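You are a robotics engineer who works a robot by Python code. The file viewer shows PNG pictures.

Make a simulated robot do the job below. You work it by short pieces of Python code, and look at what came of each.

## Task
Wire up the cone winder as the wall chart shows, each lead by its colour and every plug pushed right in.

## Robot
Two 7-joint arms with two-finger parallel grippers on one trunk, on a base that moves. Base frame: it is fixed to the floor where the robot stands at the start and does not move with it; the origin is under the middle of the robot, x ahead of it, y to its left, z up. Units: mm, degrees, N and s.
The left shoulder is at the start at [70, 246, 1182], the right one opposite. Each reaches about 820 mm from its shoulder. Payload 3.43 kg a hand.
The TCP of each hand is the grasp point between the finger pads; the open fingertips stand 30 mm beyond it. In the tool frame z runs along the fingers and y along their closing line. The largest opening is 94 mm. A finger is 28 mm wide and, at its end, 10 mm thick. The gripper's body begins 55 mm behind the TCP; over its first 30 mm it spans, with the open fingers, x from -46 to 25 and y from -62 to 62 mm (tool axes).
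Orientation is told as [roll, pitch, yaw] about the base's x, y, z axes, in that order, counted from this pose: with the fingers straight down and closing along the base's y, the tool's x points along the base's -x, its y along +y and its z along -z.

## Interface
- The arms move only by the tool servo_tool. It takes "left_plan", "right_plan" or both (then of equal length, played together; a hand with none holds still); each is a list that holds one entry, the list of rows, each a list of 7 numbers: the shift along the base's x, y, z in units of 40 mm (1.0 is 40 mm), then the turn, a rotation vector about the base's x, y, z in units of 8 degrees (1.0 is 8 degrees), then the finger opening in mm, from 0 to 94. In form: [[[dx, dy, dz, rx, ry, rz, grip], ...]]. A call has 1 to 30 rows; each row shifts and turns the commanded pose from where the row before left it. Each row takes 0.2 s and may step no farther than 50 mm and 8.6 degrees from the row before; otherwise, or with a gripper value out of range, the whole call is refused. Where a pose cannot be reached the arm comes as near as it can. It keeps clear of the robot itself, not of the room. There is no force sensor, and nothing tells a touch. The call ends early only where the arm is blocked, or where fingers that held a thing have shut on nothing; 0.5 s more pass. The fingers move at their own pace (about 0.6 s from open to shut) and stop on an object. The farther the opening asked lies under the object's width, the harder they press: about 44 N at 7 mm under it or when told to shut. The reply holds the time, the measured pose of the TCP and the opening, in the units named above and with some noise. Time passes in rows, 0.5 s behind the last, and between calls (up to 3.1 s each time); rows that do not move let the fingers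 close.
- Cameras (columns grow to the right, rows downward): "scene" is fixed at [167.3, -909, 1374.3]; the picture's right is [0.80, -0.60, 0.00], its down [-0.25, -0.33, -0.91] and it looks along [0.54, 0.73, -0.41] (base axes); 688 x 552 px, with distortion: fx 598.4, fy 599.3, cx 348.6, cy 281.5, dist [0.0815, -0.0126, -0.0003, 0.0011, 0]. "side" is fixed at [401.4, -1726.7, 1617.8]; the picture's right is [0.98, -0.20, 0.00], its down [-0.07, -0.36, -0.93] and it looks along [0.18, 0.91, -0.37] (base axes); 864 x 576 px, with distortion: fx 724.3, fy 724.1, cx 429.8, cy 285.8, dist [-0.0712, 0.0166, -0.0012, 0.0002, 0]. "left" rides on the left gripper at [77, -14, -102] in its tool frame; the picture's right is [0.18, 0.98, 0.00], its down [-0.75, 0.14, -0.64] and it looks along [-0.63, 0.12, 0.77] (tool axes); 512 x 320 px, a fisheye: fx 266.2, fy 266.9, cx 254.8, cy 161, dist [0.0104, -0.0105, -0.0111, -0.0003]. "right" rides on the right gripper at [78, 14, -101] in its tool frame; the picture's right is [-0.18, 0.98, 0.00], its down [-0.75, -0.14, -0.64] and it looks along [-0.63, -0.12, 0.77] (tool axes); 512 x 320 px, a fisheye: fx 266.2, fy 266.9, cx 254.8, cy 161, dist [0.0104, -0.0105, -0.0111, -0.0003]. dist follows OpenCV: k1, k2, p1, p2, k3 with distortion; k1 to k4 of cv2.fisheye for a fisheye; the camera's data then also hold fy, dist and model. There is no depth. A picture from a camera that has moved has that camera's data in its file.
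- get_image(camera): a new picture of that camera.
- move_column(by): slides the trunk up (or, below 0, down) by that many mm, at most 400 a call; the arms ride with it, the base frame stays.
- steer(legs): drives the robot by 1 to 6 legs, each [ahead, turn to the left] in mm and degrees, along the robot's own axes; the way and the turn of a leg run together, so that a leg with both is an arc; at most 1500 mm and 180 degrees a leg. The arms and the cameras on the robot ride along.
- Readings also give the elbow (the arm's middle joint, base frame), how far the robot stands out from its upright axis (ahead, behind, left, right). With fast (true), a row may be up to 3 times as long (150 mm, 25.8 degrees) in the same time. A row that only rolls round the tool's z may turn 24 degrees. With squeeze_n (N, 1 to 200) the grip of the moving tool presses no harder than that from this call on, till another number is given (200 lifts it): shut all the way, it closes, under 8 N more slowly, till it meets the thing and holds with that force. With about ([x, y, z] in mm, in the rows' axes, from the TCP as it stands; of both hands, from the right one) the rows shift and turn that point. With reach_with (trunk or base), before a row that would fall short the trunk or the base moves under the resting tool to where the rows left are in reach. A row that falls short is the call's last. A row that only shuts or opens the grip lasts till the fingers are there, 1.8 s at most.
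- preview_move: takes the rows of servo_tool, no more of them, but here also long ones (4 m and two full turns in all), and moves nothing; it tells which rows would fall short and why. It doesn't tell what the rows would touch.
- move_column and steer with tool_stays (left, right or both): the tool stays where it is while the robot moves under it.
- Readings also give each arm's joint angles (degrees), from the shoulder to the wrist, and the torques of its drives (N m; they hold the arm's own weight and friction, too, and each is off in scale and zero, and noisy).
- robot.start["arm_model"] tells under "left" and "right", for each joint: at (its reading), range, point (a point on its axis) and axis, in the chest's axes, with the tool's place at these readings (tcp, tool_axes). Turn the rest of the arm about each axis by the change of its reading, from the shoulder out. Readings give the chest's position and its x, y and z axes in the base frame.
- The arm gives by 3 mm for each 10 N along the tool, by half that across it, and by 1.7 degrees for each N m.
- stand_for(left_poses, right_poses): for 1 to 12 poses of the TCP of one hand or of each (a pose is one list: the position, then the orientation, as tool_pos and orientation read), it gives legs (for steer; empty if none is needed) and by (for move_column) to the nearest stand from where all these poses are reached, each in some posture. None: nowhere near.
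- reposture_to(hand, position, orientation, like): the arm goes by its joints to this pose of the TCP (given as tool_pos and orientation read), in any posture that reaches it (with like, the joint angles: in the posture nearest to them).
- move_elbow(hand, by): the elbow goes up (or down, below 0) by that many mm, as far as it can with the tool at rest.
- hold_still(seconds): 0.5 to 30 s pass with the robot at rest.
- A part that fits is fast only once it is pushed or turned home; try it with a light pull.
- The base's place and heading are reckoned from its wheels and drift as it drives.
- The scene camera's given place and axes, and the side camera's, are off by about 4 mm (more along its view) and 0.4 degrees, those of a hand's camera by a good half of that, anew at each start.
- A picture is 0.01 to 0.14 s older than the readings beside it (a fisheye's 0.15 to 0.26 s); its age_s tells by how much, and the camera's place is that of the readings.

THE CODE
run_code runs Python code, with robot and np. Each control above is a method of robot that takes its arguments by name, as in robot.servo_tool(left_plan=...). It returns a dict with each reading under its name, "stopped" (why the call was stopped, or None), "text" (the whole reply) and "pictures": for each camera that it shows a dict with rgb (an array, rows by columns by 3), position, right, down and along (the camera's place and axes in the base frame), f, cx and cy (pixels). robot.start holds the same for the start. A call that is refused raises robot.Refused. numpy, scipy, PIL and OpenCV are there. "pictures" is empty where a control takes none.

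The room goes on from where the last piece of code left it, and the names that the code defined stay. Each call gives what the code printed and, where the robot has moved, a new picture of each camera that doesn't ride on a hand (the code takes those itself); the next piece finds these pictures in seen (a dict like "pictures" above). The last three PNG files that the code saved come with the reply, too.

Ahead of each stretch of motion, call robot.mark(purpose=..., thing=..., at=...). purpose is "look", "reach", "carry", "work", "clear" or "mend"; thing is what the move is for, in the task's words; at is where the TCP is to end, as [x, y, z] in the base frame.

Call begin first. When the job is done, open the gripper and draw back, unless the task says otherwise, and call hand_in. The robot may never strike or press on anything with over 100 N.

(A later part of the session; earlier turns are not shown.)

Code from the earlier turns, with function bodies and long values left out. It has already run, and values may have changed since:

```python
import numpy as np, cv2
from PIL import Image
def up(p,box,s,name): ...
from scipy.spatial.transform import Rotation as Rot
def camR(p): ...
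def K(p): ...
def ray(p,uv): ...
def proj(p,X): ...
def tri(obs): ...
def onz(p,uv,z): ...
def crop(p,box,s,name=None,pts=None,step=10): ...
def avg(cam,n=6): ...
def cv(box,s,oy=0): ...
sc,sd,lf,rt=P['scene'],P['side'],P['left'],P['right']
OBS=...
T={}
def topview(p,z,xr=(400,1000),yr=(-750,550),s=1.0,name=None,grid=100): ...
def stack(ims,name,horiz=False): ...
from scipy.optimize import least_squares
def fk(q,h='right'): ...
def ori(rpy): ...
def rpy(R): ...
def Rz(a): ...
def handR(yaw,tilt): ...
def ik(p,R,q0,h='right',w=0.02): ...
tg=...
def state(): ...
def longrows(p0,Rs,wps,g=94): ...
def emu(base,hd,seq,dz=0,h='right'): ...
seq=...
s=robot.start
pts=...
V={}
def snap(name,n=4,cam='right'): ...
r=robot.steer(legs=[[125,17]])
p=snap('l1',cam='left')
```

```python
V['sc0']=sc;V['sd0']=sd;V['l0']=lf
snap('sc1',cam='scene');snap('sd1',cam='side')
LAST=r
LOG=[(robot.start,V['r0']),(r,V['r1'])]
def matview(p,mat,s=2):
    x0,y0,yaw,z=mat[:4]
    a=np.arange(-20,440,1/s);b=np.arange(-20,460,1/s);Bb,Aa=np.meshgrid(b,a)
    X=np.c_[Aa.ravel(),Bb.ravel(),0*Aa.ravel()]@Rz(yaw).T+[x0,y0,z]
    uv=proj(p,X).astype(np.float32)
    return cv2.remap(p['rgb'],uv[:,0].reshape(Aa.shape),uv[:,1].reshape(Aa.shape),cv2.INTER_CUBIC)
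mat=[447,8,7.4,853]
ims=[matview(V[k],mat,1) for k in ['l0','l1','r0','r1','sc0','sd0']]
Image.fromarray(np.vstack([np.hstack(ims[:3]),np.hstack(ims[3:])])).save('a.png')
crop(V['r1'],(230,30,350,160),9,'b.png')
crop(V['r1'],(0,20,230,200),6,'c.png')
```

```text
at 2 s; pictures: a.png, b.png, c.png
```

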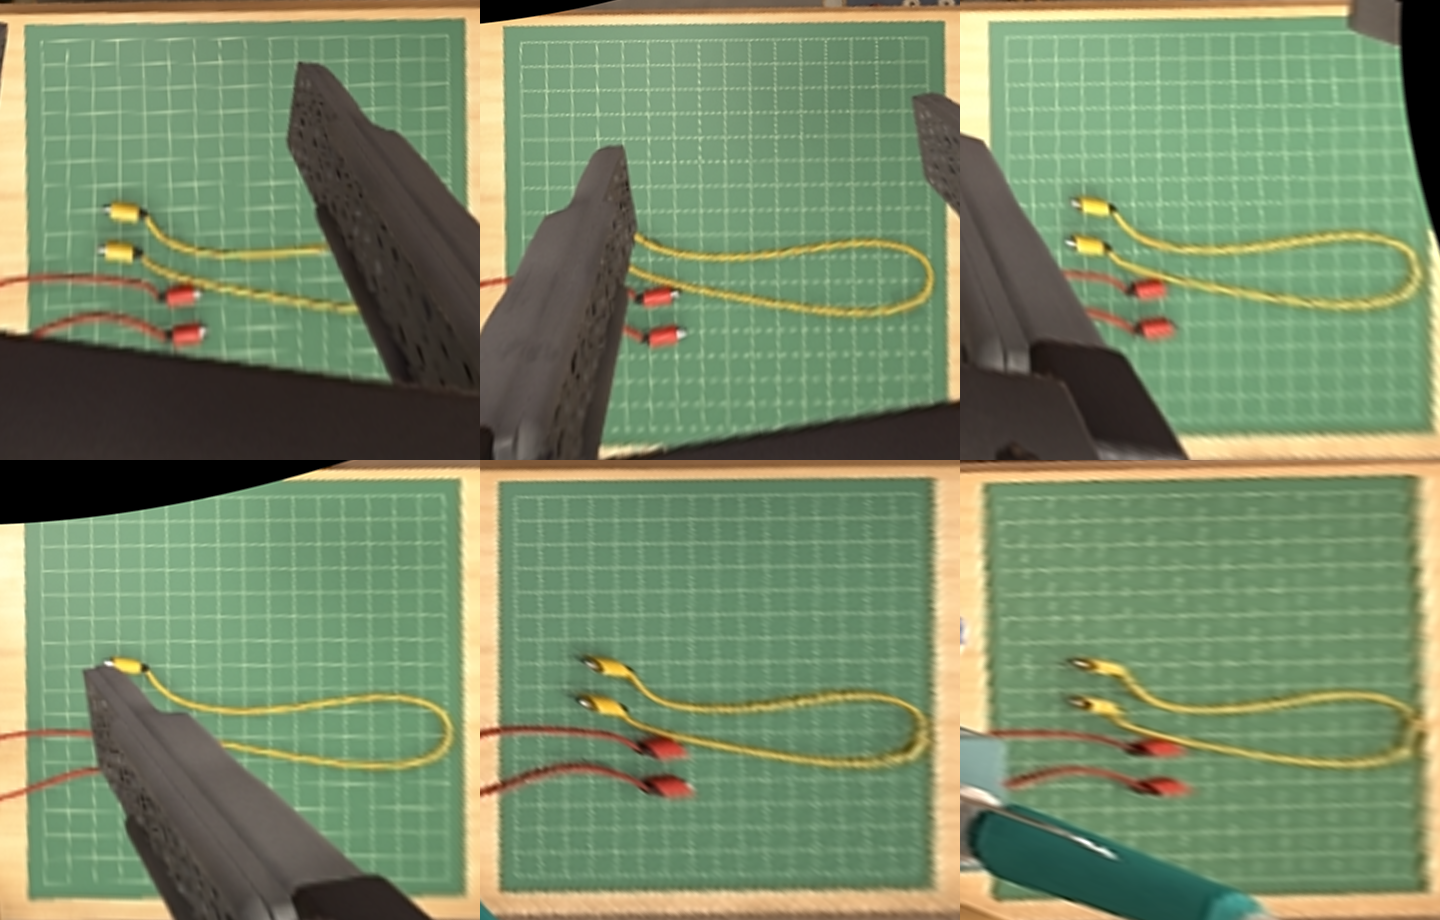

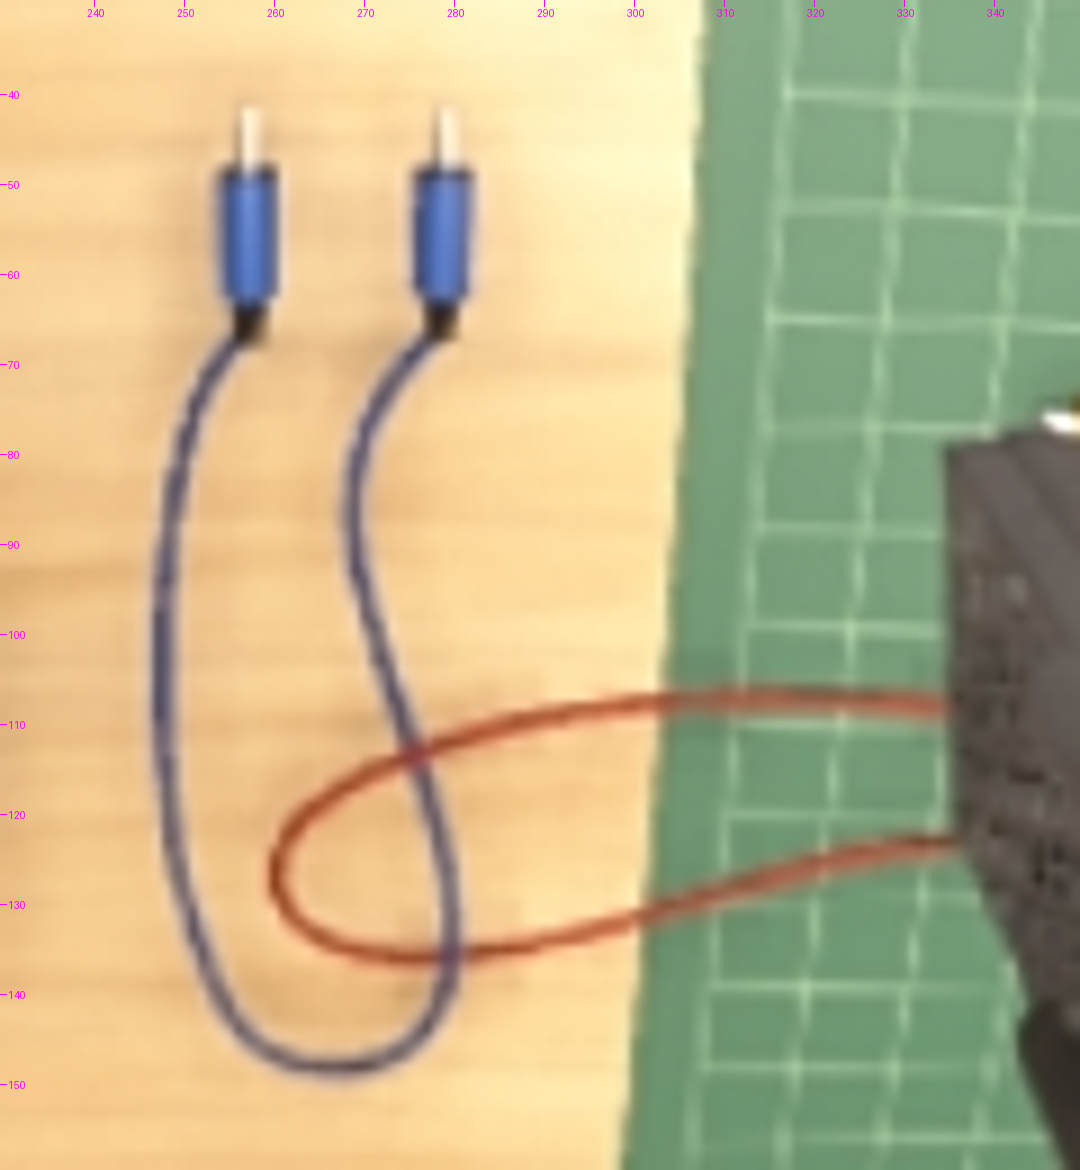

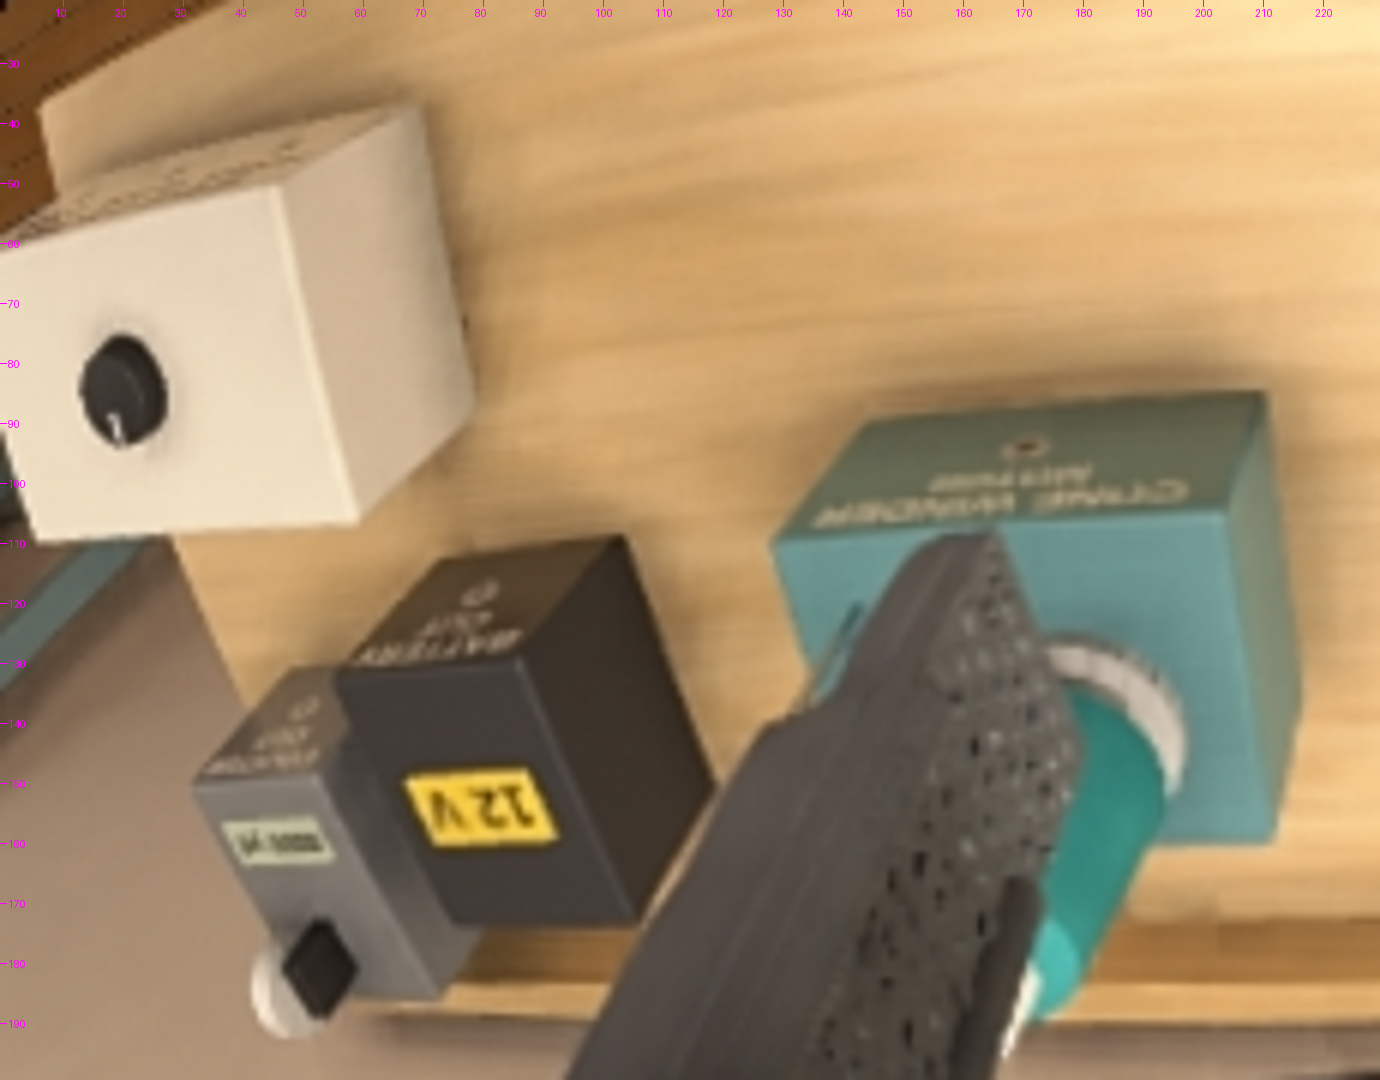

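```python
from scipy.ndimage import gaussian_filter1d
name_of={id(sc):'sc0',id(sd):'sd0',id(lf):'l0',id(rt):'r0'}
OB=[]  # view, point name, uv, sigma
for k,o in OBS.items():
    for p,uv in o: OB.append((name_of[id(p)],k,uv,0.3 if 'sock' in k else 0.6))
E=cv((230,30),9);F=cv((0,20),6)
for k,uv in {'b2':E(248,234),'b1':E(442,236),'b2tip':E(250,106),'b1tip':E(448,108),'b2end':E(249,345),'b1end':E(438,340),'w_sock':F(1025,447),'w_ftl':F(1226,513),'w_ftr':F(772,543),'w_fbl':F(1266,391),'w_fbr':F(868,424),'b_sock':F(479,594),'c_sock':F(303,708),'b_ftl':F(520,661),'b_ftr':F(335,677),'b_btl':F(640,925),'b_btr':F(453,924),'s_ftl':F(274,188),'s_btl':F(357,523),'s_btr':F(36,543),'c_ftr':F(192,786),'c_ftl':F(318,775)}.items():
    OB.append(('r1',k,uv,0.3 if 'sock' in k else 0.6))
MOUNT={'right':dict(t=np.array([78.,14,-101])),'left':dict(t=np.array([77.,-14,-101]))}
for h,v in (('right','r0'),('left','l0')):
    Rt=ori(robot.start[h+'_orientation']);MOUNT[h]['R']=camR(V[v])@Rt
def toolpose(p,h='right'):
    R=camR(p).T@MOUNT[h]['R'];return p['position']-R@MOUNT[h]['t'],R
PAR={'cam_sc':np.zeros(6),'cam_sd':np.zeros(6),'cam_r':np.zeros(6),'cam_l':np.zeros(6),'odo':np.zeros(3),'mat':np.array([460.3,26,7.4,853,23.72,25.2])}
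SIG={'cam_sc':np.array([6,6,8,.5,.5,.5]),'cam_sd':np.array([6,6,8,.5,.5,.5]),'cam_r':np.array([2.5,2.5,3,.25,.25,.25]),'cam_l':np.array([2.5,2.5,3,.25,.25,.25]),'odo':np.array([3,3,.3])}
def camkey(v): return 'cam_'+(v[:2] if v[0]=='s' else v[0])
def corr(v,par=None,p=None):
    par=par or PAR
    p=dict(V[v] if p is None else p);R=camR(p);pos=np.array(p['position'],float)
    for k in (camkey(v),'v_'+v):
        if k in par:
            e=par[k];pos=pos+R.T@e[:3];R=Rot.from_rotvec(np.radians(e[3:])).as_matrix()@R
    if v in ('r0','l0'):
        o=par['odo'];Q=Rz(o[2]);pos=Q@pos+[o[0],o[1],0];R=R@Q.T
    p['position']=pos;p['right'],p['down'],p['along']=R
    return p
def matpt(m,a,b): return np.c_[a,b,0*a]@Rz(m[2]).T+[m[0],m[1],m[3]]
GR={}
def detect(v):
    p=corr(v);m=PAR['mat'];out=[];d=np.arange(-11,11.01,.5);Bb,Aa=np.meshgrid(d,d);H,W=p['rgb'].shape[:2];img=p['rgb'].astype(np.float32)
    for i in range(1,16):
        for j in range(1,16):
            uv=proj(p,matpt(m,Aa.ravel()+i*m[4],Bb.ravel()+j*m[5])).astype(np.float32)
            if uv.min()<3 or uv[:,0].max()>W-4 or uv[:,1].max()>H-4: continue
            w=cv2.remap(img,uv[:,0].reshape(Aa.shape),uv[:,1].reshape(Aa.shape),cv2.INTER_CUBIC)
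            if (w[...,1]-w[...,0]).min()<10: continue
            g=w.mean(2);of=[]
            for ax in (1,0):
                pr=gaussian_filter1d(g.mean(ax),1.5);k=int(pr.argmax())
                if k<3 or k>len(d)-4 or pr[k]-np.median(pr)<5: break
                of.append(d[k]+.5*.5*(pr[k-1]-pr[k+1])/(pr[k-1]-2*pr[k]+pr[k+1]))
            if len(of)==2: out.append([i,j,*proj(p,matpt(m,np.array([i*m[4]+of[0]]),np.array([j*m[5]+of[1]])))[0]])
    if len(out)>3: GR[v]=np.array(out)
    return len(out)
EXTRA=[]
def bundle(verbose=True):
    for v in set([o[0] for o in OB])|set(GR):
        if v[0]!='s' and 'v_'+v not in PAR: PAR['v_'+v]=np.zeros(6);SIG['v_'+v]=np.array([.4,.4,.4,.07,.07,.07])
    for k in set(o[1] for o in OB):
        if 'p_'+k not in PAR: PAR['p_'+k]=np.array(T[k],float) if k in T else tri([(corr(o[0]),o[2]) for o in OB if o[1]==k])[0]
    keys=list(PAR);idx=np.cumsum([0]+[len(PAR[k]) for k in keys])
    un=lambda x:{k:x[idx[i]:idx[i+1]] for i,k in enumerate(keys)}
    views=sorted(set([o[0] for o in OB])|set(GR));byv={v:[o for o in OB if o[0]==v] for v in views}
    blocks=[]
    for v in views:
        def fv(par,v=v):
            p=corr(v,par);res=[];o=byv[v]
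            if o: res.append(((proj(p,[par['p_'+a[1]] for a in o])-[a[2] for a in o])/np.array([a[3] for a in o])[:,None]).ravel())
            if v in GR:
                g=GR[v];m=par['mat'];res.append((proj(p,matpt(m,g[:,0]*m[4],g[:,1]*m[5]))-g[:,2:]).ravel()/.4)
            return np.concatenate(res)
        blocks.append((fv,[k for k in [camkey(v),'v_'+v,'odo','mat']+list(set('p_'+a[1] for a in byv[v])) if k in PAR]))
    for k in SIG: blocks.append((lambda par,k=k:par[k]/SIG[k],[k]))
    blocks+=EXTRA
    def f(x):
        par=un(x);return np.concatenate([b(par) for b,_ in blocks])
    def jac(x):
        Js=[]
        for b,ks in blocks:
            r0=b(un(x));J=np.zeros((len(r0),len(x)))
            for k in ks:
                i=keys.index(k)
                for c in range(idx[i],idx[i+1]):
                    y=x.copy();y[c]+=1e-3;J[:,c]=(b(un(y))-r0)/1e-3
            Js.append(J)
        return np.vstack(Js)
    s=least_squares(f,np.concatenate([PAR[k] for k in keys]),jac=jac,loss='soft_l1',f_scale=2,x_scale='jac',max_nfev=25)
    PAR.update(un(s.x));global SD
    SD=un(np.sqrt(np.diag(np.linalg.pinv(s.jac.T@s.jac))))
    if verbose:
        for k in ['cam_sc','cam_sd','cam_r','cam_l','odo','mat']: print(k,PAR[k].round(2),SD[k].round(2))
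        for v in views:
            p=corr(v)
            if v in GR: g=GR[v];m=PAR['mat'];print(v,'grid rms',np.sqrt(((proj(p,matpt(m,g[:,0]*m[4],g[:,1]*m[5]))-g[:,2:])**2).mean()).round(2),len(g),PAR.get('v_'+v,np.zeros(1)).round(2))
            for o in byv[v]:
                e=proj(p,PAR['p_'+o[1]])[0]-o[2]
                if np.linalg.norm(e)>2.5*o[3]: print('  outlier',v,o[1],e.round(1))
for it in range(2):
    print([detect(v) for v in ['l0','l1','r0','r1','sc0','sd0']])
    bundle(it==1)
for k in PAR:
    if k[:2]=='p_': print(k,PAR[k].round(1),SD[k].round(1))
```

```text
[74, 109, 29, 132, 163, 43]
[83, 141, 123, 131, 162, 42]
cam_sc [ 0.07 -2.47 -3.24 -0.16 -0.01  0.3 ] [2.8  2.29 3.59 0.04 0.12 0.07]
cam_sd [-5.7   1.7  -0.43 -0.04 -0.23 -0.26] [4.27 2.97 6.47 0.06 0.12 0.1 ]
cam_r [ 0.94  3.41 -0.02 -0.06  0.06  0.16] [1.76 2.05 1.99 0.08 0.11 0.11]
cam_l [-0.13 -2.49  1.22  0.03 -0.19  0.01] [1.96 2.1  2.1  0.09 0.11 0.12]
odo [ 2.1  -0.92 -0.16] [0.99 1.1  0.08]
mat [464.49  31.64   8.11 853.    24.09  25.28] [2.07 1.82 0.13 2.57 0.09 0.1 ]
l0 grid rms 0.23 83 [ 0.32  0.01  0.19  0.02 -0.06  0.01]
l1 grid rms 0.14 141 [-0.32 -0.07 -0.17 -0.02  0.05 -0.01]
r0 grid rms 0.15 123 [-0.37  0.03  0.   -0.01  0.07  0.  ]
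r1 grid rms 0.16 131 [ 0.4   0.04 -0.    0.   -0.07  0.01]
sc0 grid rms 0.1 162 [0.]
sd0 grid rms 0.27 42 [0.]
p_b1tip [572.9 -20.2 859.1] [2.3 2.1 2.8]
p_c_ftl [ 793.2 -492.   936.9] [2.8 2.8 2.6]
p_b1 [598.7 -16.9 859.1] [2.3 2.  2.7]
p_c_btr [ 920.2 -556.4  938.2] [3.4 3.2 2.7]
p_b_ftl [ 735.2 -374.8  937.6] [2.6 2.5 2.5]
p_b_sock [ 739.7 -420.5  891.8] [2.5 2.5 2.5]
p_w_ftr [ 687.8 -270.9  936.9] [2.5 2.2 2.5]
p_s_btr [ 691.4 -616.2  937.9] [2.7 3.  2.6]
p_y2 [654.9 134.8 861. ] [2.6 2.3 2.8]
p_w_fbl [ 669.7 -135.3  855.9] [2.5 2.1 2.7]
p_mat_br [862.5  69.  855.1] [4.  5.7 3.7]
p_c_fbr [ 804.8 -575.7  857.3] [3.1 3.2 3. ]
p_w_top [ 744.1 -180.6 1063.3] [3.2 4.  2.7]
p_s_ftl [ 568.1 -433.5  937.1] [2.3 2.5 2.5]
p_s_fbr [ 574.  -622.   858.3] [2.6 3.  3. ]
p_b1end [620.2 -14.9 858.9] [2.4 2.2 2.8]
p_c_ftr [ 805.7 -572.8  936.9] [2.9 3.  2.6]
p_s_bbr [ 690.7 -617.6  855.7] [2.9 3.1 3. ]
p_w_ftl [ 669.9 -135.   937.5] [2.4 2.  2.5]
p_b_ftr [ 747.6 -463.6  937.7] [2.7 2.7 2.5]
p_b_btr [ 862.7 -449.7  938.1] [3.  2.8 2.6]
p_s_btl [ 684.8 -429.2  938. ] [2.5 2.6 2.5]
p_w_btr [ 802.4 -256.9  938.8] [3.3 3.6 3. ]
p_c_sock [ 797.5 -533.6  892.6] [2.7 2.8 2.5]
p_r2 [725.8 209.7 861.2] [2.9 2.6 2.8]
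p_s_ftr [ 574.3 -619.6  937.3] [2.6 3.  2.8]
p_b2 [603.5 -55.2 859. ] [2.3 2.1 2.8]
p_r1 [688.9 199.1 861.2] [2.7 2.5 2.8]
p_b2tip [577.5 -58.1 859.2] [2.3 2.1 2.8]
p_b_btl [ 850.3 -358.3  937.9] [2.9 2.6 2.6]
p_w_sock [ 676.6 -204.1  892.4] [2.3 2.  2.5]
p_b2end [625.9 -52.3 858.9] [2.4 2.1 2.8]
p_y1 [616.1 135.5 860.2] [2.5 2.3 2.8]
p_w_fbr [ 688.2 -270.8  856.7] [2.5 2.2 2.7]
at 2 s; pictures: none, as the robot has not moved
```

```python
from scipy.interpolate import PchipInterpolator
def here():
    p=robot.get_image(camera='right')['pictures']['right'];return toolpose(p)
CMD={'p':here()[0],'R':here()[1],'yaw':16.9,'tilt':0.,'g':94.}
print(CMD['p'],rpy(CMD['R']))
def plan(wps,v=36.,w=7.5,n=None,ease=True):
    # wps: (x,y,z,yaw,tilt,grip) of the TCP
    W=np.array([np.r_[CMD['p'],CMD['yaw'],CMD['tilt'],CMD['g']]]+[np.array(a,float) for a in wps])
    cost=lambda d:np.maximum(np.maximum(np.linalg.norm(d[:,:3],axis=1)/v,np.linalg.norm(d[:,3:5],axis=1)/w),1e-6)
    s=np.r_[0,np.cumsum(cost(np.diff(W,axis=0)))]
    f=PchipInterpolator(s,W);ss=np.linspace(0,s[-1],600);Q=f(ss);c=np.r_[0,np.cumsum(cost(np.diff(Q,axis=0)))]
    if n is None: n=int(np.ceil(c[-1]+(2 if ease and c[-1]>2 else 0.3)))
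    sp=np.ones(n)
    if ease and n>=5: sp[0]=sp[-1]=.33;sp[1]=sp[-2]=.7
    Q=f(np.interp(np.cumsum(sp)/sp.sum()*c[-1],c,ss))
    rows=[];p=CMD['p'];R=CMD['R']
    for q in Q:
        Rq=handR(q[3],q[4]);rows.append([float(a) for a in np.r_[(q[:3]-p)/40,Rot.from_matrix(Rq@R.T).as_rotvec(degrees=True)/8,np.clip(q[5],0,94)]]);p=q[:3];R=Rq
    return rows,Q
def report(r):
    p,R=here()
    print('t',r['clock'],'stopped',r['stopped'],'| cmd',CMD['p'].round(1),round(CMD['yaw'],1),round(CMD['tilt'],1),'| cam',p.round(1),rpy(R).round(2),'| read',r['right_tool_pos'],r['right_orientation'],'open',r['right_opening'])
    print('   q',r['right_joint angles'],'tau',r['right_joint torques'],'elbow',r['right_elbow'],'chest',r['chest position'],r['robot x, y, heading'])
def go(wps,hold=0,check=True,sq=None,**kw):
    global LAST
    rows,Q=plan(wps,**kw);rows+=[[0,0,0,0,0,0,rows[-1][6]]]*hold
    if check:
        t=robot.preview_move(right_plan=[rows if len(rows)<=30 else longrows(CMD['p'],CMD['R'],[(q[:3],handR(q[3],q[4])) for q in Q[::-3][::-1]],rows[-1][6])])['text']
        if 'every row' not in t: print('NOT MOVED:',t);raise RuntimeError('preview')
    for i in range(0,len(rows),30):
        r=robot.servo_tool(right_plan=[rows[i:i+30]],**({'squeeze_n':sq} if sq else {}))
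        if r['stopped']: break
    q=Q[-1];CMD.update(p=q[:3].copy(),R=handR(q[3],q[4]),yaw=q[3],tilt=q[4],g=q[5]);LAST=r
    LOG.append((r,{k:v for k,v in robot.get_image(camera='right')['pictures']['right'].items() if k!='rgb'}))
    report(r)
    if r['stopped']: print(r['text']);raise RuntimeError('stopped')
    return r
robot.mark(purpose='reach',thing='blue lead, first plug',at=[603,-16,930])
go([(603,-16.4,930,186.5,0,30)])
snap('r2');snap('sc2',cam='scene');snap('sd2',cam='side')
crop(V['r2'],(0,0,512,320),3,'a.png',step=20,pts=proj(corr('r2'),[PAR['p_'+k] for k in ['b1','b2','b1tip','b2tip','b1end','b2end']]))
def fpts(v,op,h='right'):
    p,R=toolpose(V[v],h);return [p+R@np.array([x,y,30]) for x in (-14,14) for y in (-op/2-10,-op/2,op/2,op/2+10)]
stack([crop(V['sc2'],(205,255,295,340),9,pts=proj(corr('sc2'),fpts('r2',30))),crop(V['sd2'],(350,275,400,330),14,pts=proj(corr('sd2'),fpts('r2',30)))],'b.png',True)
```

```text
[ 537.47351447  -67.67615506 1214.6154805 ] [-8.00215950e-02  3.06393372e-03  1.66679150e+01]
t 7.6 stopped None | cmd [603.  -16.4 930. ] 186.5 0.0 | cam [603.6 -14.6 933.2] [-9.0000e-02 -7.0000e-02 -1.7335e+02] | read [602.9, -13.4, 931.2] [0.0, -0.3, -173.2] open 31.0
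   q [92.8, 50.2, 76.9, 113.6, -64.0, -95.1, -77.9] tau [13.0, 0.32, 7.49, 0.38, -0.07, 0.08, -0.06] elbow [519.4, -331.8, 1186.3] chest [122.0, 17.6, 1181.6] [124.2, 18.5, 16.9]
at 8 s; pictures: scene, side, a.png, b.png
```

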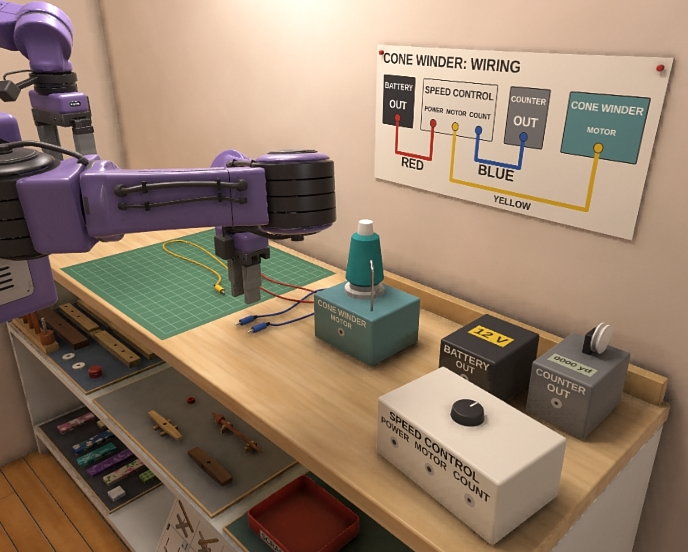

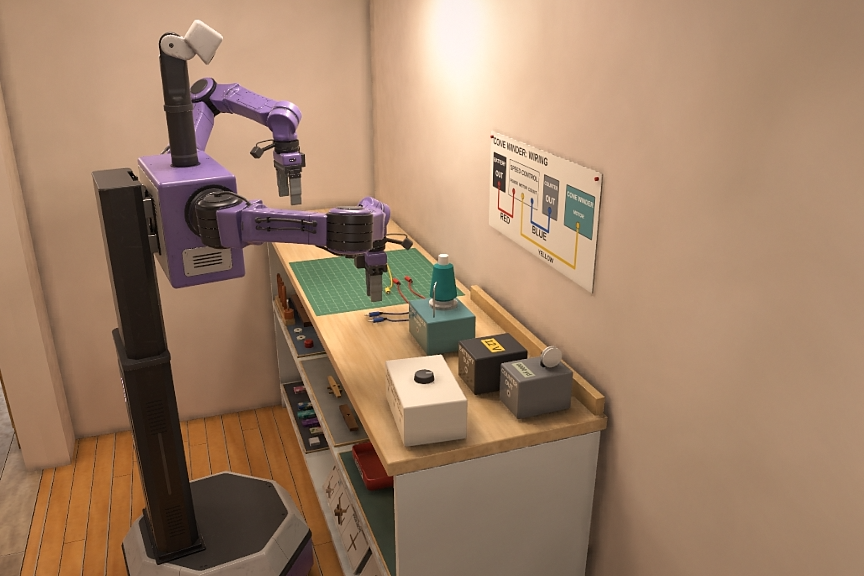

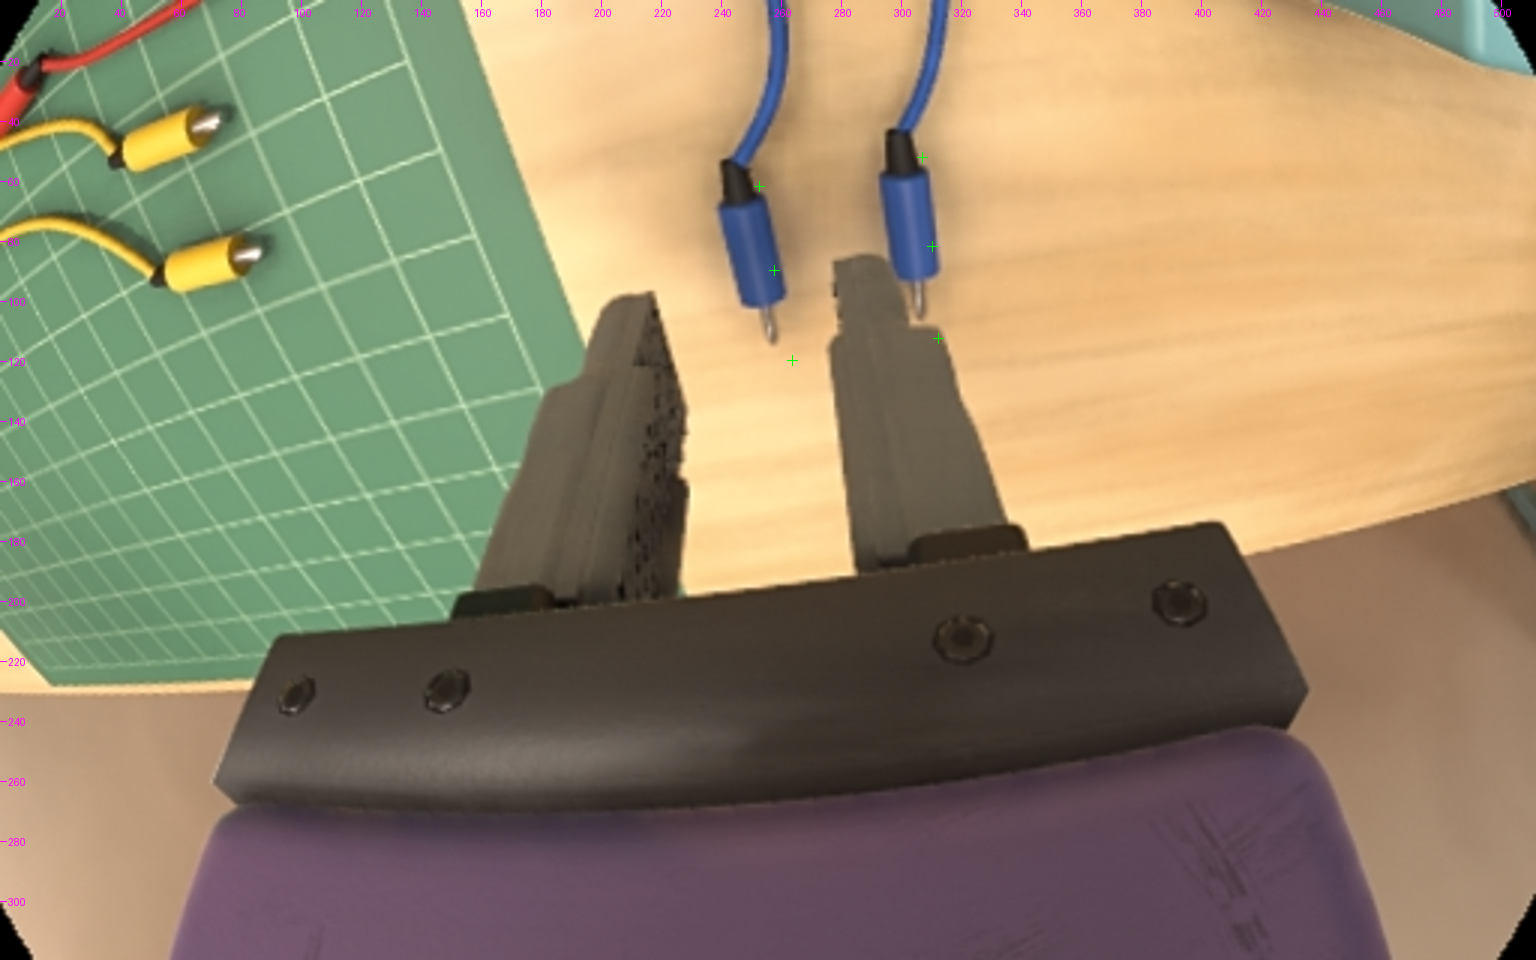

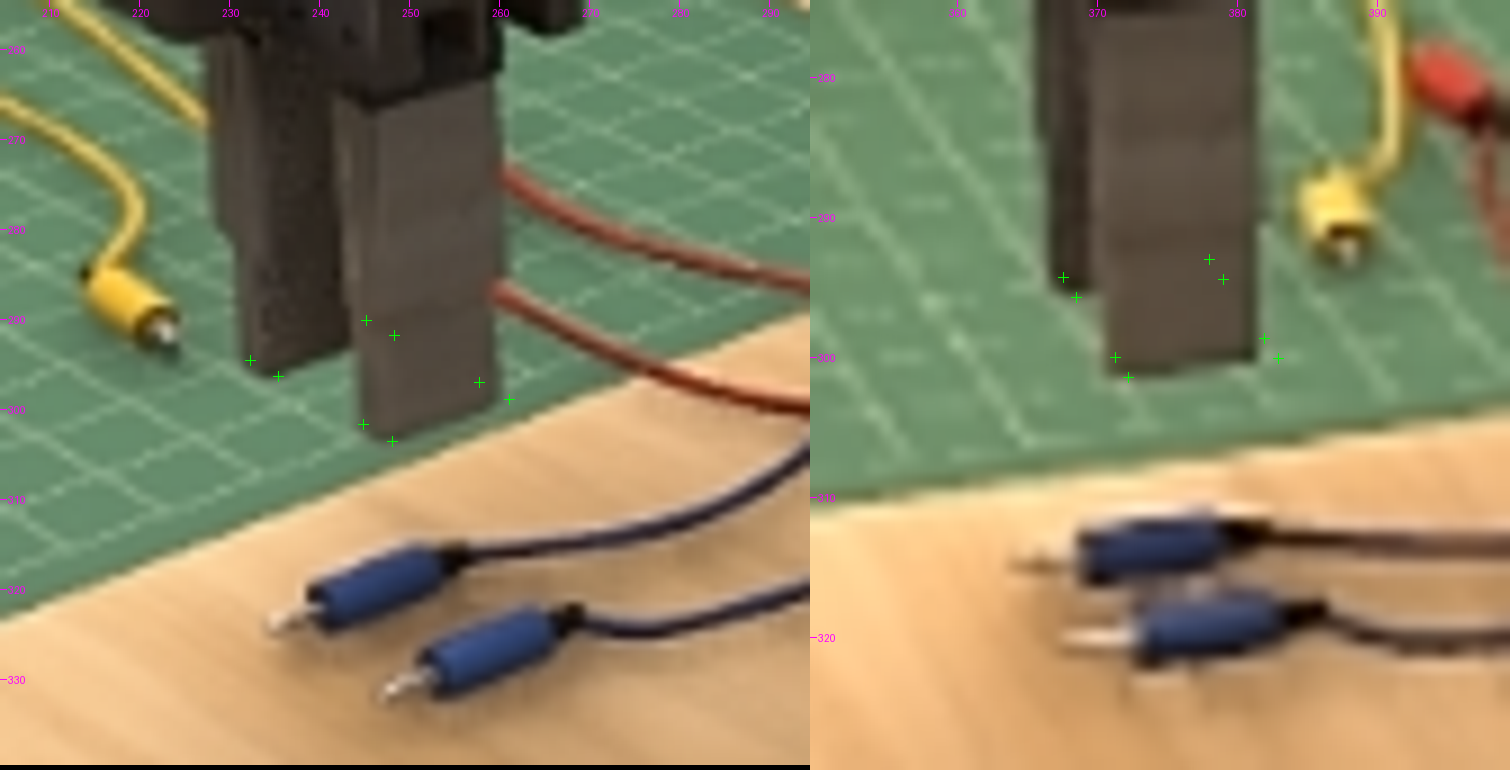

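```python
for r_,p_ in LOG:
    Rt=ori(r_['right_orientation']);a,Bm,_=fk(r_['right_joint angles']);Cx=np.array(r_['chest axes']).T
    print(Rt.T@(p_['position']-r_['right_tool_pos']),'fk',(Cx@a+r_['chest position']).round(1),rpy(Cx@Bm).round(2),r_['right_tool_pos'],toolpose(p_)[0].round(1))
print([robot.get_image(camera='right')['pictures']['right']['position'] for _ in range(3)])
print(robot.get_image(camera='right')['text'])
print(detect('r2'))
crop(V['r2'],(195,30,335,150),10,'a.png')
crop(V['r2'],(0,0,200,120),7,'b.png',pts=GR['r2'][:,2:])
```

```text
[  79.02413974   13.76209789 -102.3       ] fk [ 374.2 -200.1 1214.5] [ 0.06 -0.15 -0.04] [374.6, -199.8, 1213.7] [ 373.6 -200.  1215. ]
[  78.80165966   12.67446562 -100.7157205 ] fk [ 536.7  -65.5 1214.4] [ 0.13 -0.05 16.86] [537.9, -65.5, 1215.0] [ 537.5  -67.7 1214.6]
[  78.06398133   15.61686322 -103.31015633] fk [602.2 -14.4 931.2] [ 1.4000e-01 -1.5000e-01 -1.7313e+02] [602.9, -13.4, 931.2] [603.6 -14.6 933.2]
[array([ 682.8,  -19.6, 1034.1]), array([ 682.8,  -19.6, 1034.1]), array([ 682.8,  -19.6, 1034.1])]
taken
68
at 8 s; pictures: a.png, b.png
```

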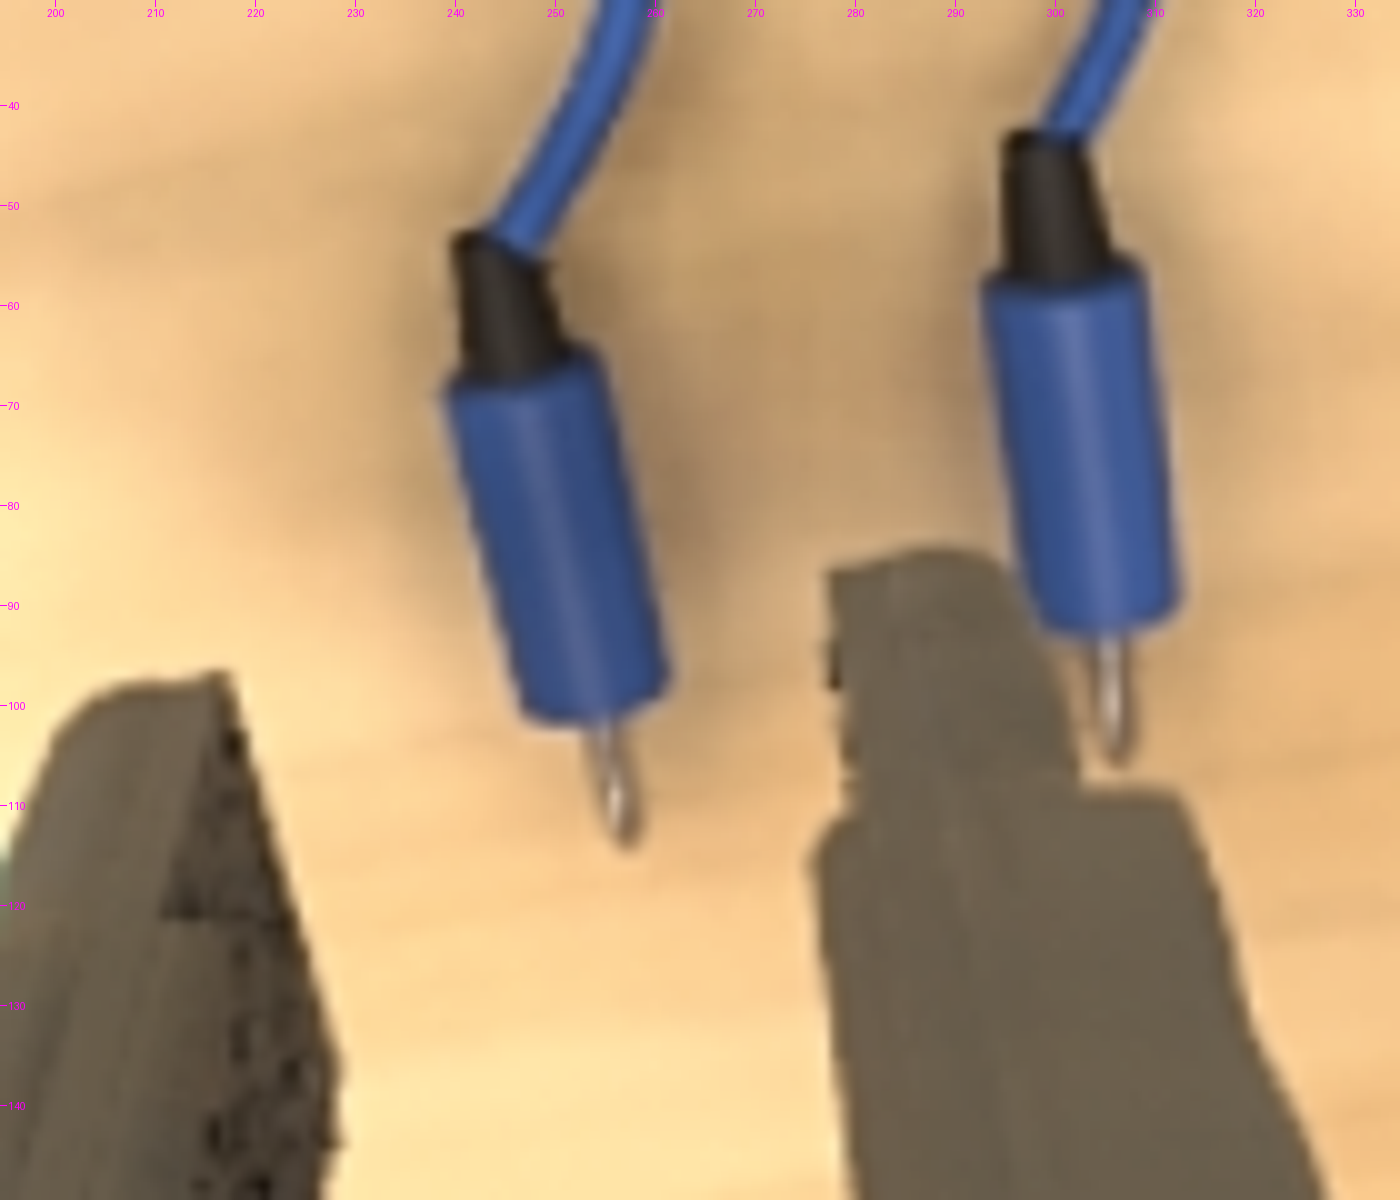

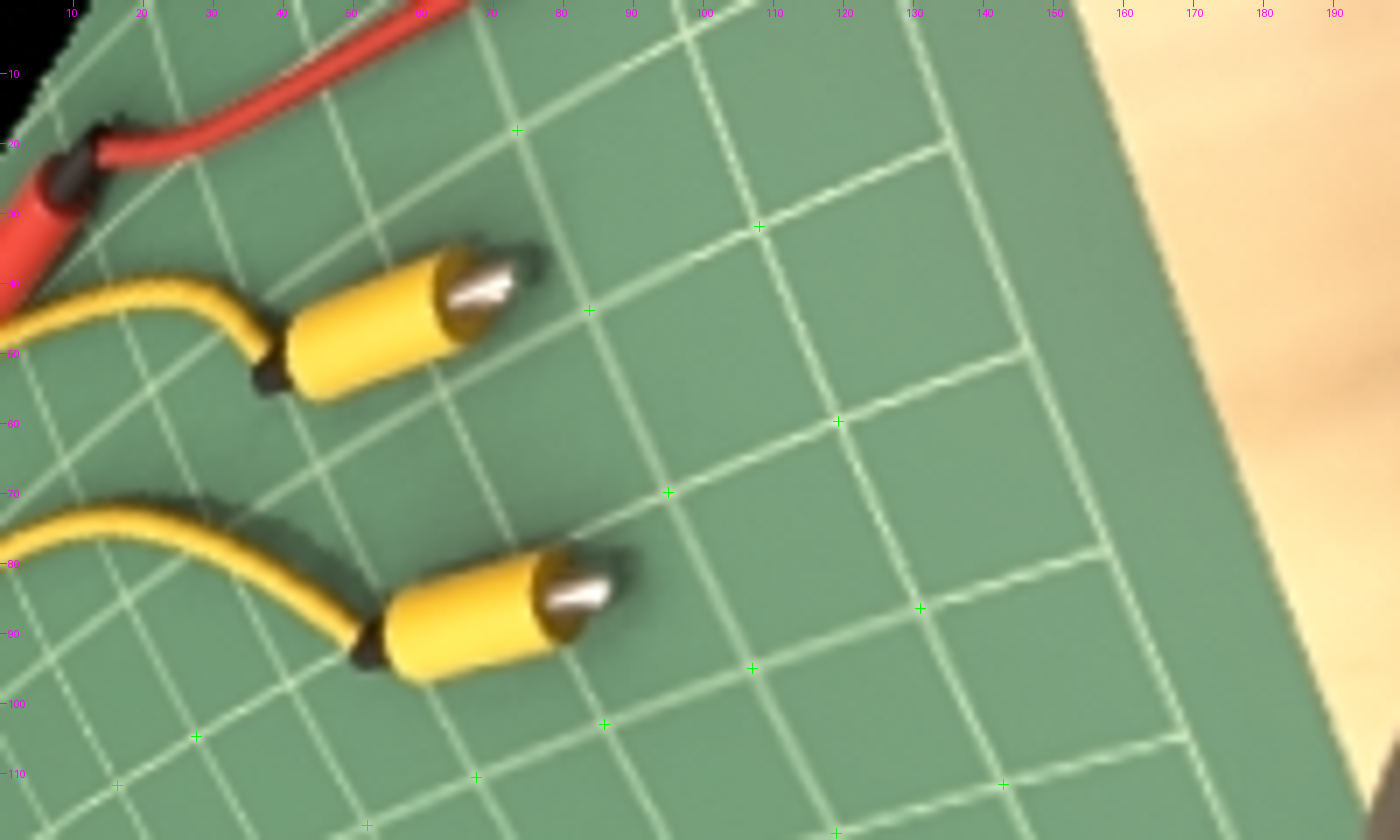

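```python
MOUNT['right']['t']=np.array([78.3,14.,-101.4])
MOUNT['right']['R']=Rot.from_matrix([camR(p_)@ori(r_['right_orientation']) for r_,p_ in LOG]).mean().as_matrix()
def fuse(r_,p_,h='right'):
    a,Bm,_=fk(r_[h+'_joint angles'],h);Cx=np.array(r_['chest axes']).T;pc,Rc=toolpose(p_,h)
    p=.4*np.array(r_[h+'_tool_pos'])+.3*pc+.3*(Cx@a+r_['chest position'])
    R=Rot.from_matrix([ori(r_[h+'_orientation']),Rc,Cx@Bm]).mean().as_matrix()
    return p,R
def setpose(v,p,R,h='right'):
    V[v]=dict(V[v]);V[v]['position']=p+R@MOUNT[h]['t'];V[v]['right'],V[v]['down'],V[v]['along']=MOUNT[h]['R']@R.T
for v,(r_,p_) in zip(['r0','r1','r2'],LOG): setpose(v,*fuse(r_,p_))
for v,r_ in (('l0',LOG[0][0]),('l1',LOG[1][0])): setpose(v,*fuse(r_,V[v],'left'),'left')
G=cv((195,30),10);H_=cv((0,0),7)
for k,uv,s_ in [('b1',G(559,536),.8),('b2',G(1085,443),.8),('b1tip',G(630,849),.8),('b2tip',G(1118,766),.8),('y1',H_(487,614),1),('y2',H_(389,323),1)]: OB.append(('r2',k,uv,s_))
for k in list(SIG):
    if k[:2]=='v_': SIG[k]=np.array([.6,.6,.6,.1,.1,.1])
PAR['v_r2']=np.zeros(6);SIG['v_r2']=np.array([.6,.6,.6,.1,.1,.1])
# the hand camera in the tool frame
V['rT']=dict(V['r2']);setpose('rT',np.zeros(3),np.eye(3))
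PAR['fing']=np.zeros(3);SIG['fing']=np.array([.7,2,.7])
FO=[((1,-1,94),(165.2,107.8)),((-1,-1,94),(180.2,144.5)),((1,1,94),(334.5,79.0)),((-1,1,94),(335.5,122.5)),((1,-1,31),G(228,671)),((-1,-1,31),G(341,1060)),((1,1,31),G(825,570))]
def ffing(par):
    f=par['fing'];X=[[sx*(14+f[0]),sy*(o/2+f[1]),30+f[2]] for (sx,sy,o),_ in FO]
    return ((proj(corr('rT',par),X)-[u for _,u in FO])/1.).ravel()
EXTRA[:]=[(ffing,['fing','cam_r'])]
bundle();print(detect('r2'));bundle()
print(PAR['fing'],ffing(PAR).round(1))
for k in ['b1','b1tip','b2','b2tip','y1','y2','w_sock','b_sock','c_sock']: print(k,PAR['p_'+k].round(1),SD['p_'+k].round(1))
def truetool(v):
    c=corr(v);t=corr('rT');R=camR(c).T@camR(t);return c['position']-R@t['position'],R
print(truetool('r2')[0],rpy(truetool('r2')[1]))
c=corr('r2')
for a,b in [((443,392),(598,352)),((521,708),(672,680))]:
    u,w=onz(c,G(*a),PAR['p_b1'][2]),onz(c,G(*b),PAR['p_b1'][2]);print(u,w,np.linalg.norm(u-w),(u+w)/2)
print(onz(c,G(630,849),PAR['p_b1'][2]),onz(c,G(500,245),PAR['p_b1'][2]))
```

```text
cam_sc [ 2.54 -1.85 -1.74 -0.15  0.07  0.37] [2.1  1.32 2.51 0.04 0.11 0.06]
cam_sd [-0.63  2.16 -2.89 -0.02 -0.16 -0.2 ] [3.63 2.3  4.73 0.06 0.11 0.1 ]
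cam_r [ 2.85  4.1   2.75 -0.03  0.11  0.13] [0.32 0.56 1.05 0.08 0.1  0.11]
cam_l [ 2.05 -1.99  4.15  0.05 -0.19  0.13] [1.13 1.12 1.17 0.09 0.12 0.12]
odo [ 0.63 -0.79 -0.03] [0.91 1.1  0.1 ]
mat [466.78  35.41   8.25 849.28  24.2   25.37] [0.58 0.61 0.12 1.25 0.06 0.06]
l0 grid rms 0.23 83 [ 0.13  0.01  0.22  0.03  0.   -0.05]
l1 grid rms 0.13 141 [-0.02 -0.12 -0.08 -0.02 -0.03  0.07]
r0 grid rms 0.15 123 [-0.2   0.17 -0.29 -0.   -0.04  0.04]
r1 grid rms 0.16 131 [ 0.72  0.03  0.41  0.04 -0.07  0.15]
r2 grid rms 0.09 68 [ 0.55  0.15 -0.04 -0.04  0.08 -0.37]
sc0 grid rms 0.1 162 [0.]
sd0 grid rms 0.27 42 [0.]
68
cam_sc [ 2.51 -1.95 -1.6  -0.15  0.07  0.38] [2.1  1.32 2.51 0.04 0.11 0.06]
cam_sd [-0.63  2.03 -2.65 -0.02 -0.16 -0.2 ] [3.63 2.3  4.72 0.06 0.11 0.1 ]
cam_r [ 2.86  4.08  2.75 -0.03  0.12  0.13] [0.32 0.56 1.05 0.08 0.1  0.11]
cam_l [ 1.98 -2.    4.16  0.05 -0.19  0.14] [1.13 1.12 1.17 0.09 0.12 0.12]
odo [ 0.66 -0.75 -0.03] [0.91 1.1  0.1 ]
mat [466.81  35.39   8.25 849.38  24.19  25.37] [0.58 0.61 0.12 1.25 0.06 0.06]
l0 grid rms 0.23 83 [ 0.13  0.01  0.22  0.03  0.   -0.05]
l1 grid rms 0.13 141 [-0.02 -0.12 -0.08 -0.02 -0.03  0.07]
r0 grid rms 0.15 123 [-0.2   0.17 -0.3  -0.   -0.04  0.04]
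r1 grid rms 0.16 131 [ 0.73  0.04  0.41  0.04 -0.08  0.15]
r2 grid rms 0.08 68 [ 0.56  0.14 -0.02 -0.03  0.09 -0.38]
sc0 grid rms 0.1 162 [0.]
sd0 grid rms 0.27 42 [0.]
[-0.39224558  1.05974564 -0.16880104] [-0.  -0.2  0.3  0.2 -0.4 -0.2 -0.2 -1.4 -0.5  0.1 -0.1  1.2 -0.2 -0. ]
b1 [601.3 -13.5 856. ] [0.7 0.7 1.4]
b1tip [575.2 -17.  856.4] [0.7 0.8 1.5]
b2 [606.3 -51.6 855.6] [0.7 0.7 1.5]
b2tip [580.1 -54.6 856. ] [0.7 0.8 1.4]
y1 [619.4 139.7 855.7] [0.9 1.2 1.5]
y2 [658.5 139.1 856.4] [1.  1.3 1.6]
w_sock [ 680.1 -200.9  889.2] [0.8 0.8 1.3]
b_sock [ 743.8 -418.1  888.8] [1.1 1.2 1.4]
c_sock [ 802.  -531.6  889.6] [1.4 1.5 1.5]
[602.69631893 -14.59062276 931.79080401] [   0.22498043   -0.20954584 -173.52952983]
[612.9  -6.4 856. ] [615.  -17.4 856. ] 11.198660634200863 [613.95 -11.9  856.  ]
[587.5  -9.7 856. ] [589. -21. 856.] 11.399122773266372 [588.25 -15.35 856.  ]
[574.8 -17.  856. ] [623.3 -11.4 856. ]
at 8 s; pictures: none, as the robot has not moved
```

```python
def setcmd(p,R):
    e=rpy(R);yaw=CMD['yaw']+(e[2]-CMD['yaw']+180)%360-180
    CMD.update(p=np.array(p,float),R=R,yaw=yaw,tilt=-e[1])
setcmd(*truetool('r2'))
robot.mark(purpose='reach',thing='blue lead, first plug',at=[606,-13,881])
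go([(606.1,-12.9,880.6,187.5,0,30)],v=16)
snap('r3');setpose('r3',*fuse(*LOG[-1]))
a=crop(V['r3'],(180,60,340,180),5,pts=proj(corr('r3'),[PAR['p_'+k] for k in ['b1','b2','b1tip','b2tip']]))
def grip(g,**kw):
    global LAST
    r=robot.servo_tool(right_plan=[[[0,0,0,0,0,0,g]]],**kw);CMD['g']=g;LAST=r
    LOG.append((r,{k:v for k,v in robot.get_image(camera='right')['pictures']['right'].items() if k!='rgb'}));report(r)
grip(0)
snap('r4');setpose('r4',*fuse(*LOG[-1]))
b=crop(V['r4'],(180,60,340,180),5)
stack([a,b],'a.png',True)
crop(snap('sc3',cam='scene'),(215,290,285,345),10,'b.png')
```

```text
t 9.2 stopped None | cmd [606.1 -12.9 880.6] 187.5 0.0 | cam [607.2 -13.9 880. ] [-3.000e-01 -3.000e-02 -1.722e+02] | read [607.6, -12.9, 880.3] [-0.1, 0.0, -172.2] open 31.0
   q [86.4, 48.5, 75.7, 110.3, -72.1, -89.1, -81.5] tau [12.93, 0.77, 7.23, 0.84, -0.07, -0.04, -0.03] elbow [518.8, -324.4, 1159.4] chest [122.0, 17.6, 1181.3] [124.2, 18.5, 16.9]
t 9.8 stopped None | cmd [606.1 -12.9 880.6] 187.5 0.0 | cam [607.3 -14.3 880. ] [-2.7000e-01 -4.0000e-02 -1.7219e+02] | read [607.6, -13.2, 880.2] [-0.1, 0.0, -172.2] open 10.6
   q [86.4, 48.5, 75.8, 110.3, -72.1, -89.2, -81.5] tau [13.9, -0.49, 7.23, 0.85, 0.04, 0.08, -0.01] elbow [518.8, -324.4, 1159.4] chest [121.9, 17.5, 1181.3] [124.2, 18.5, 16.9]
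at 10 s; pictures: scene, side, a.png, b.png
```

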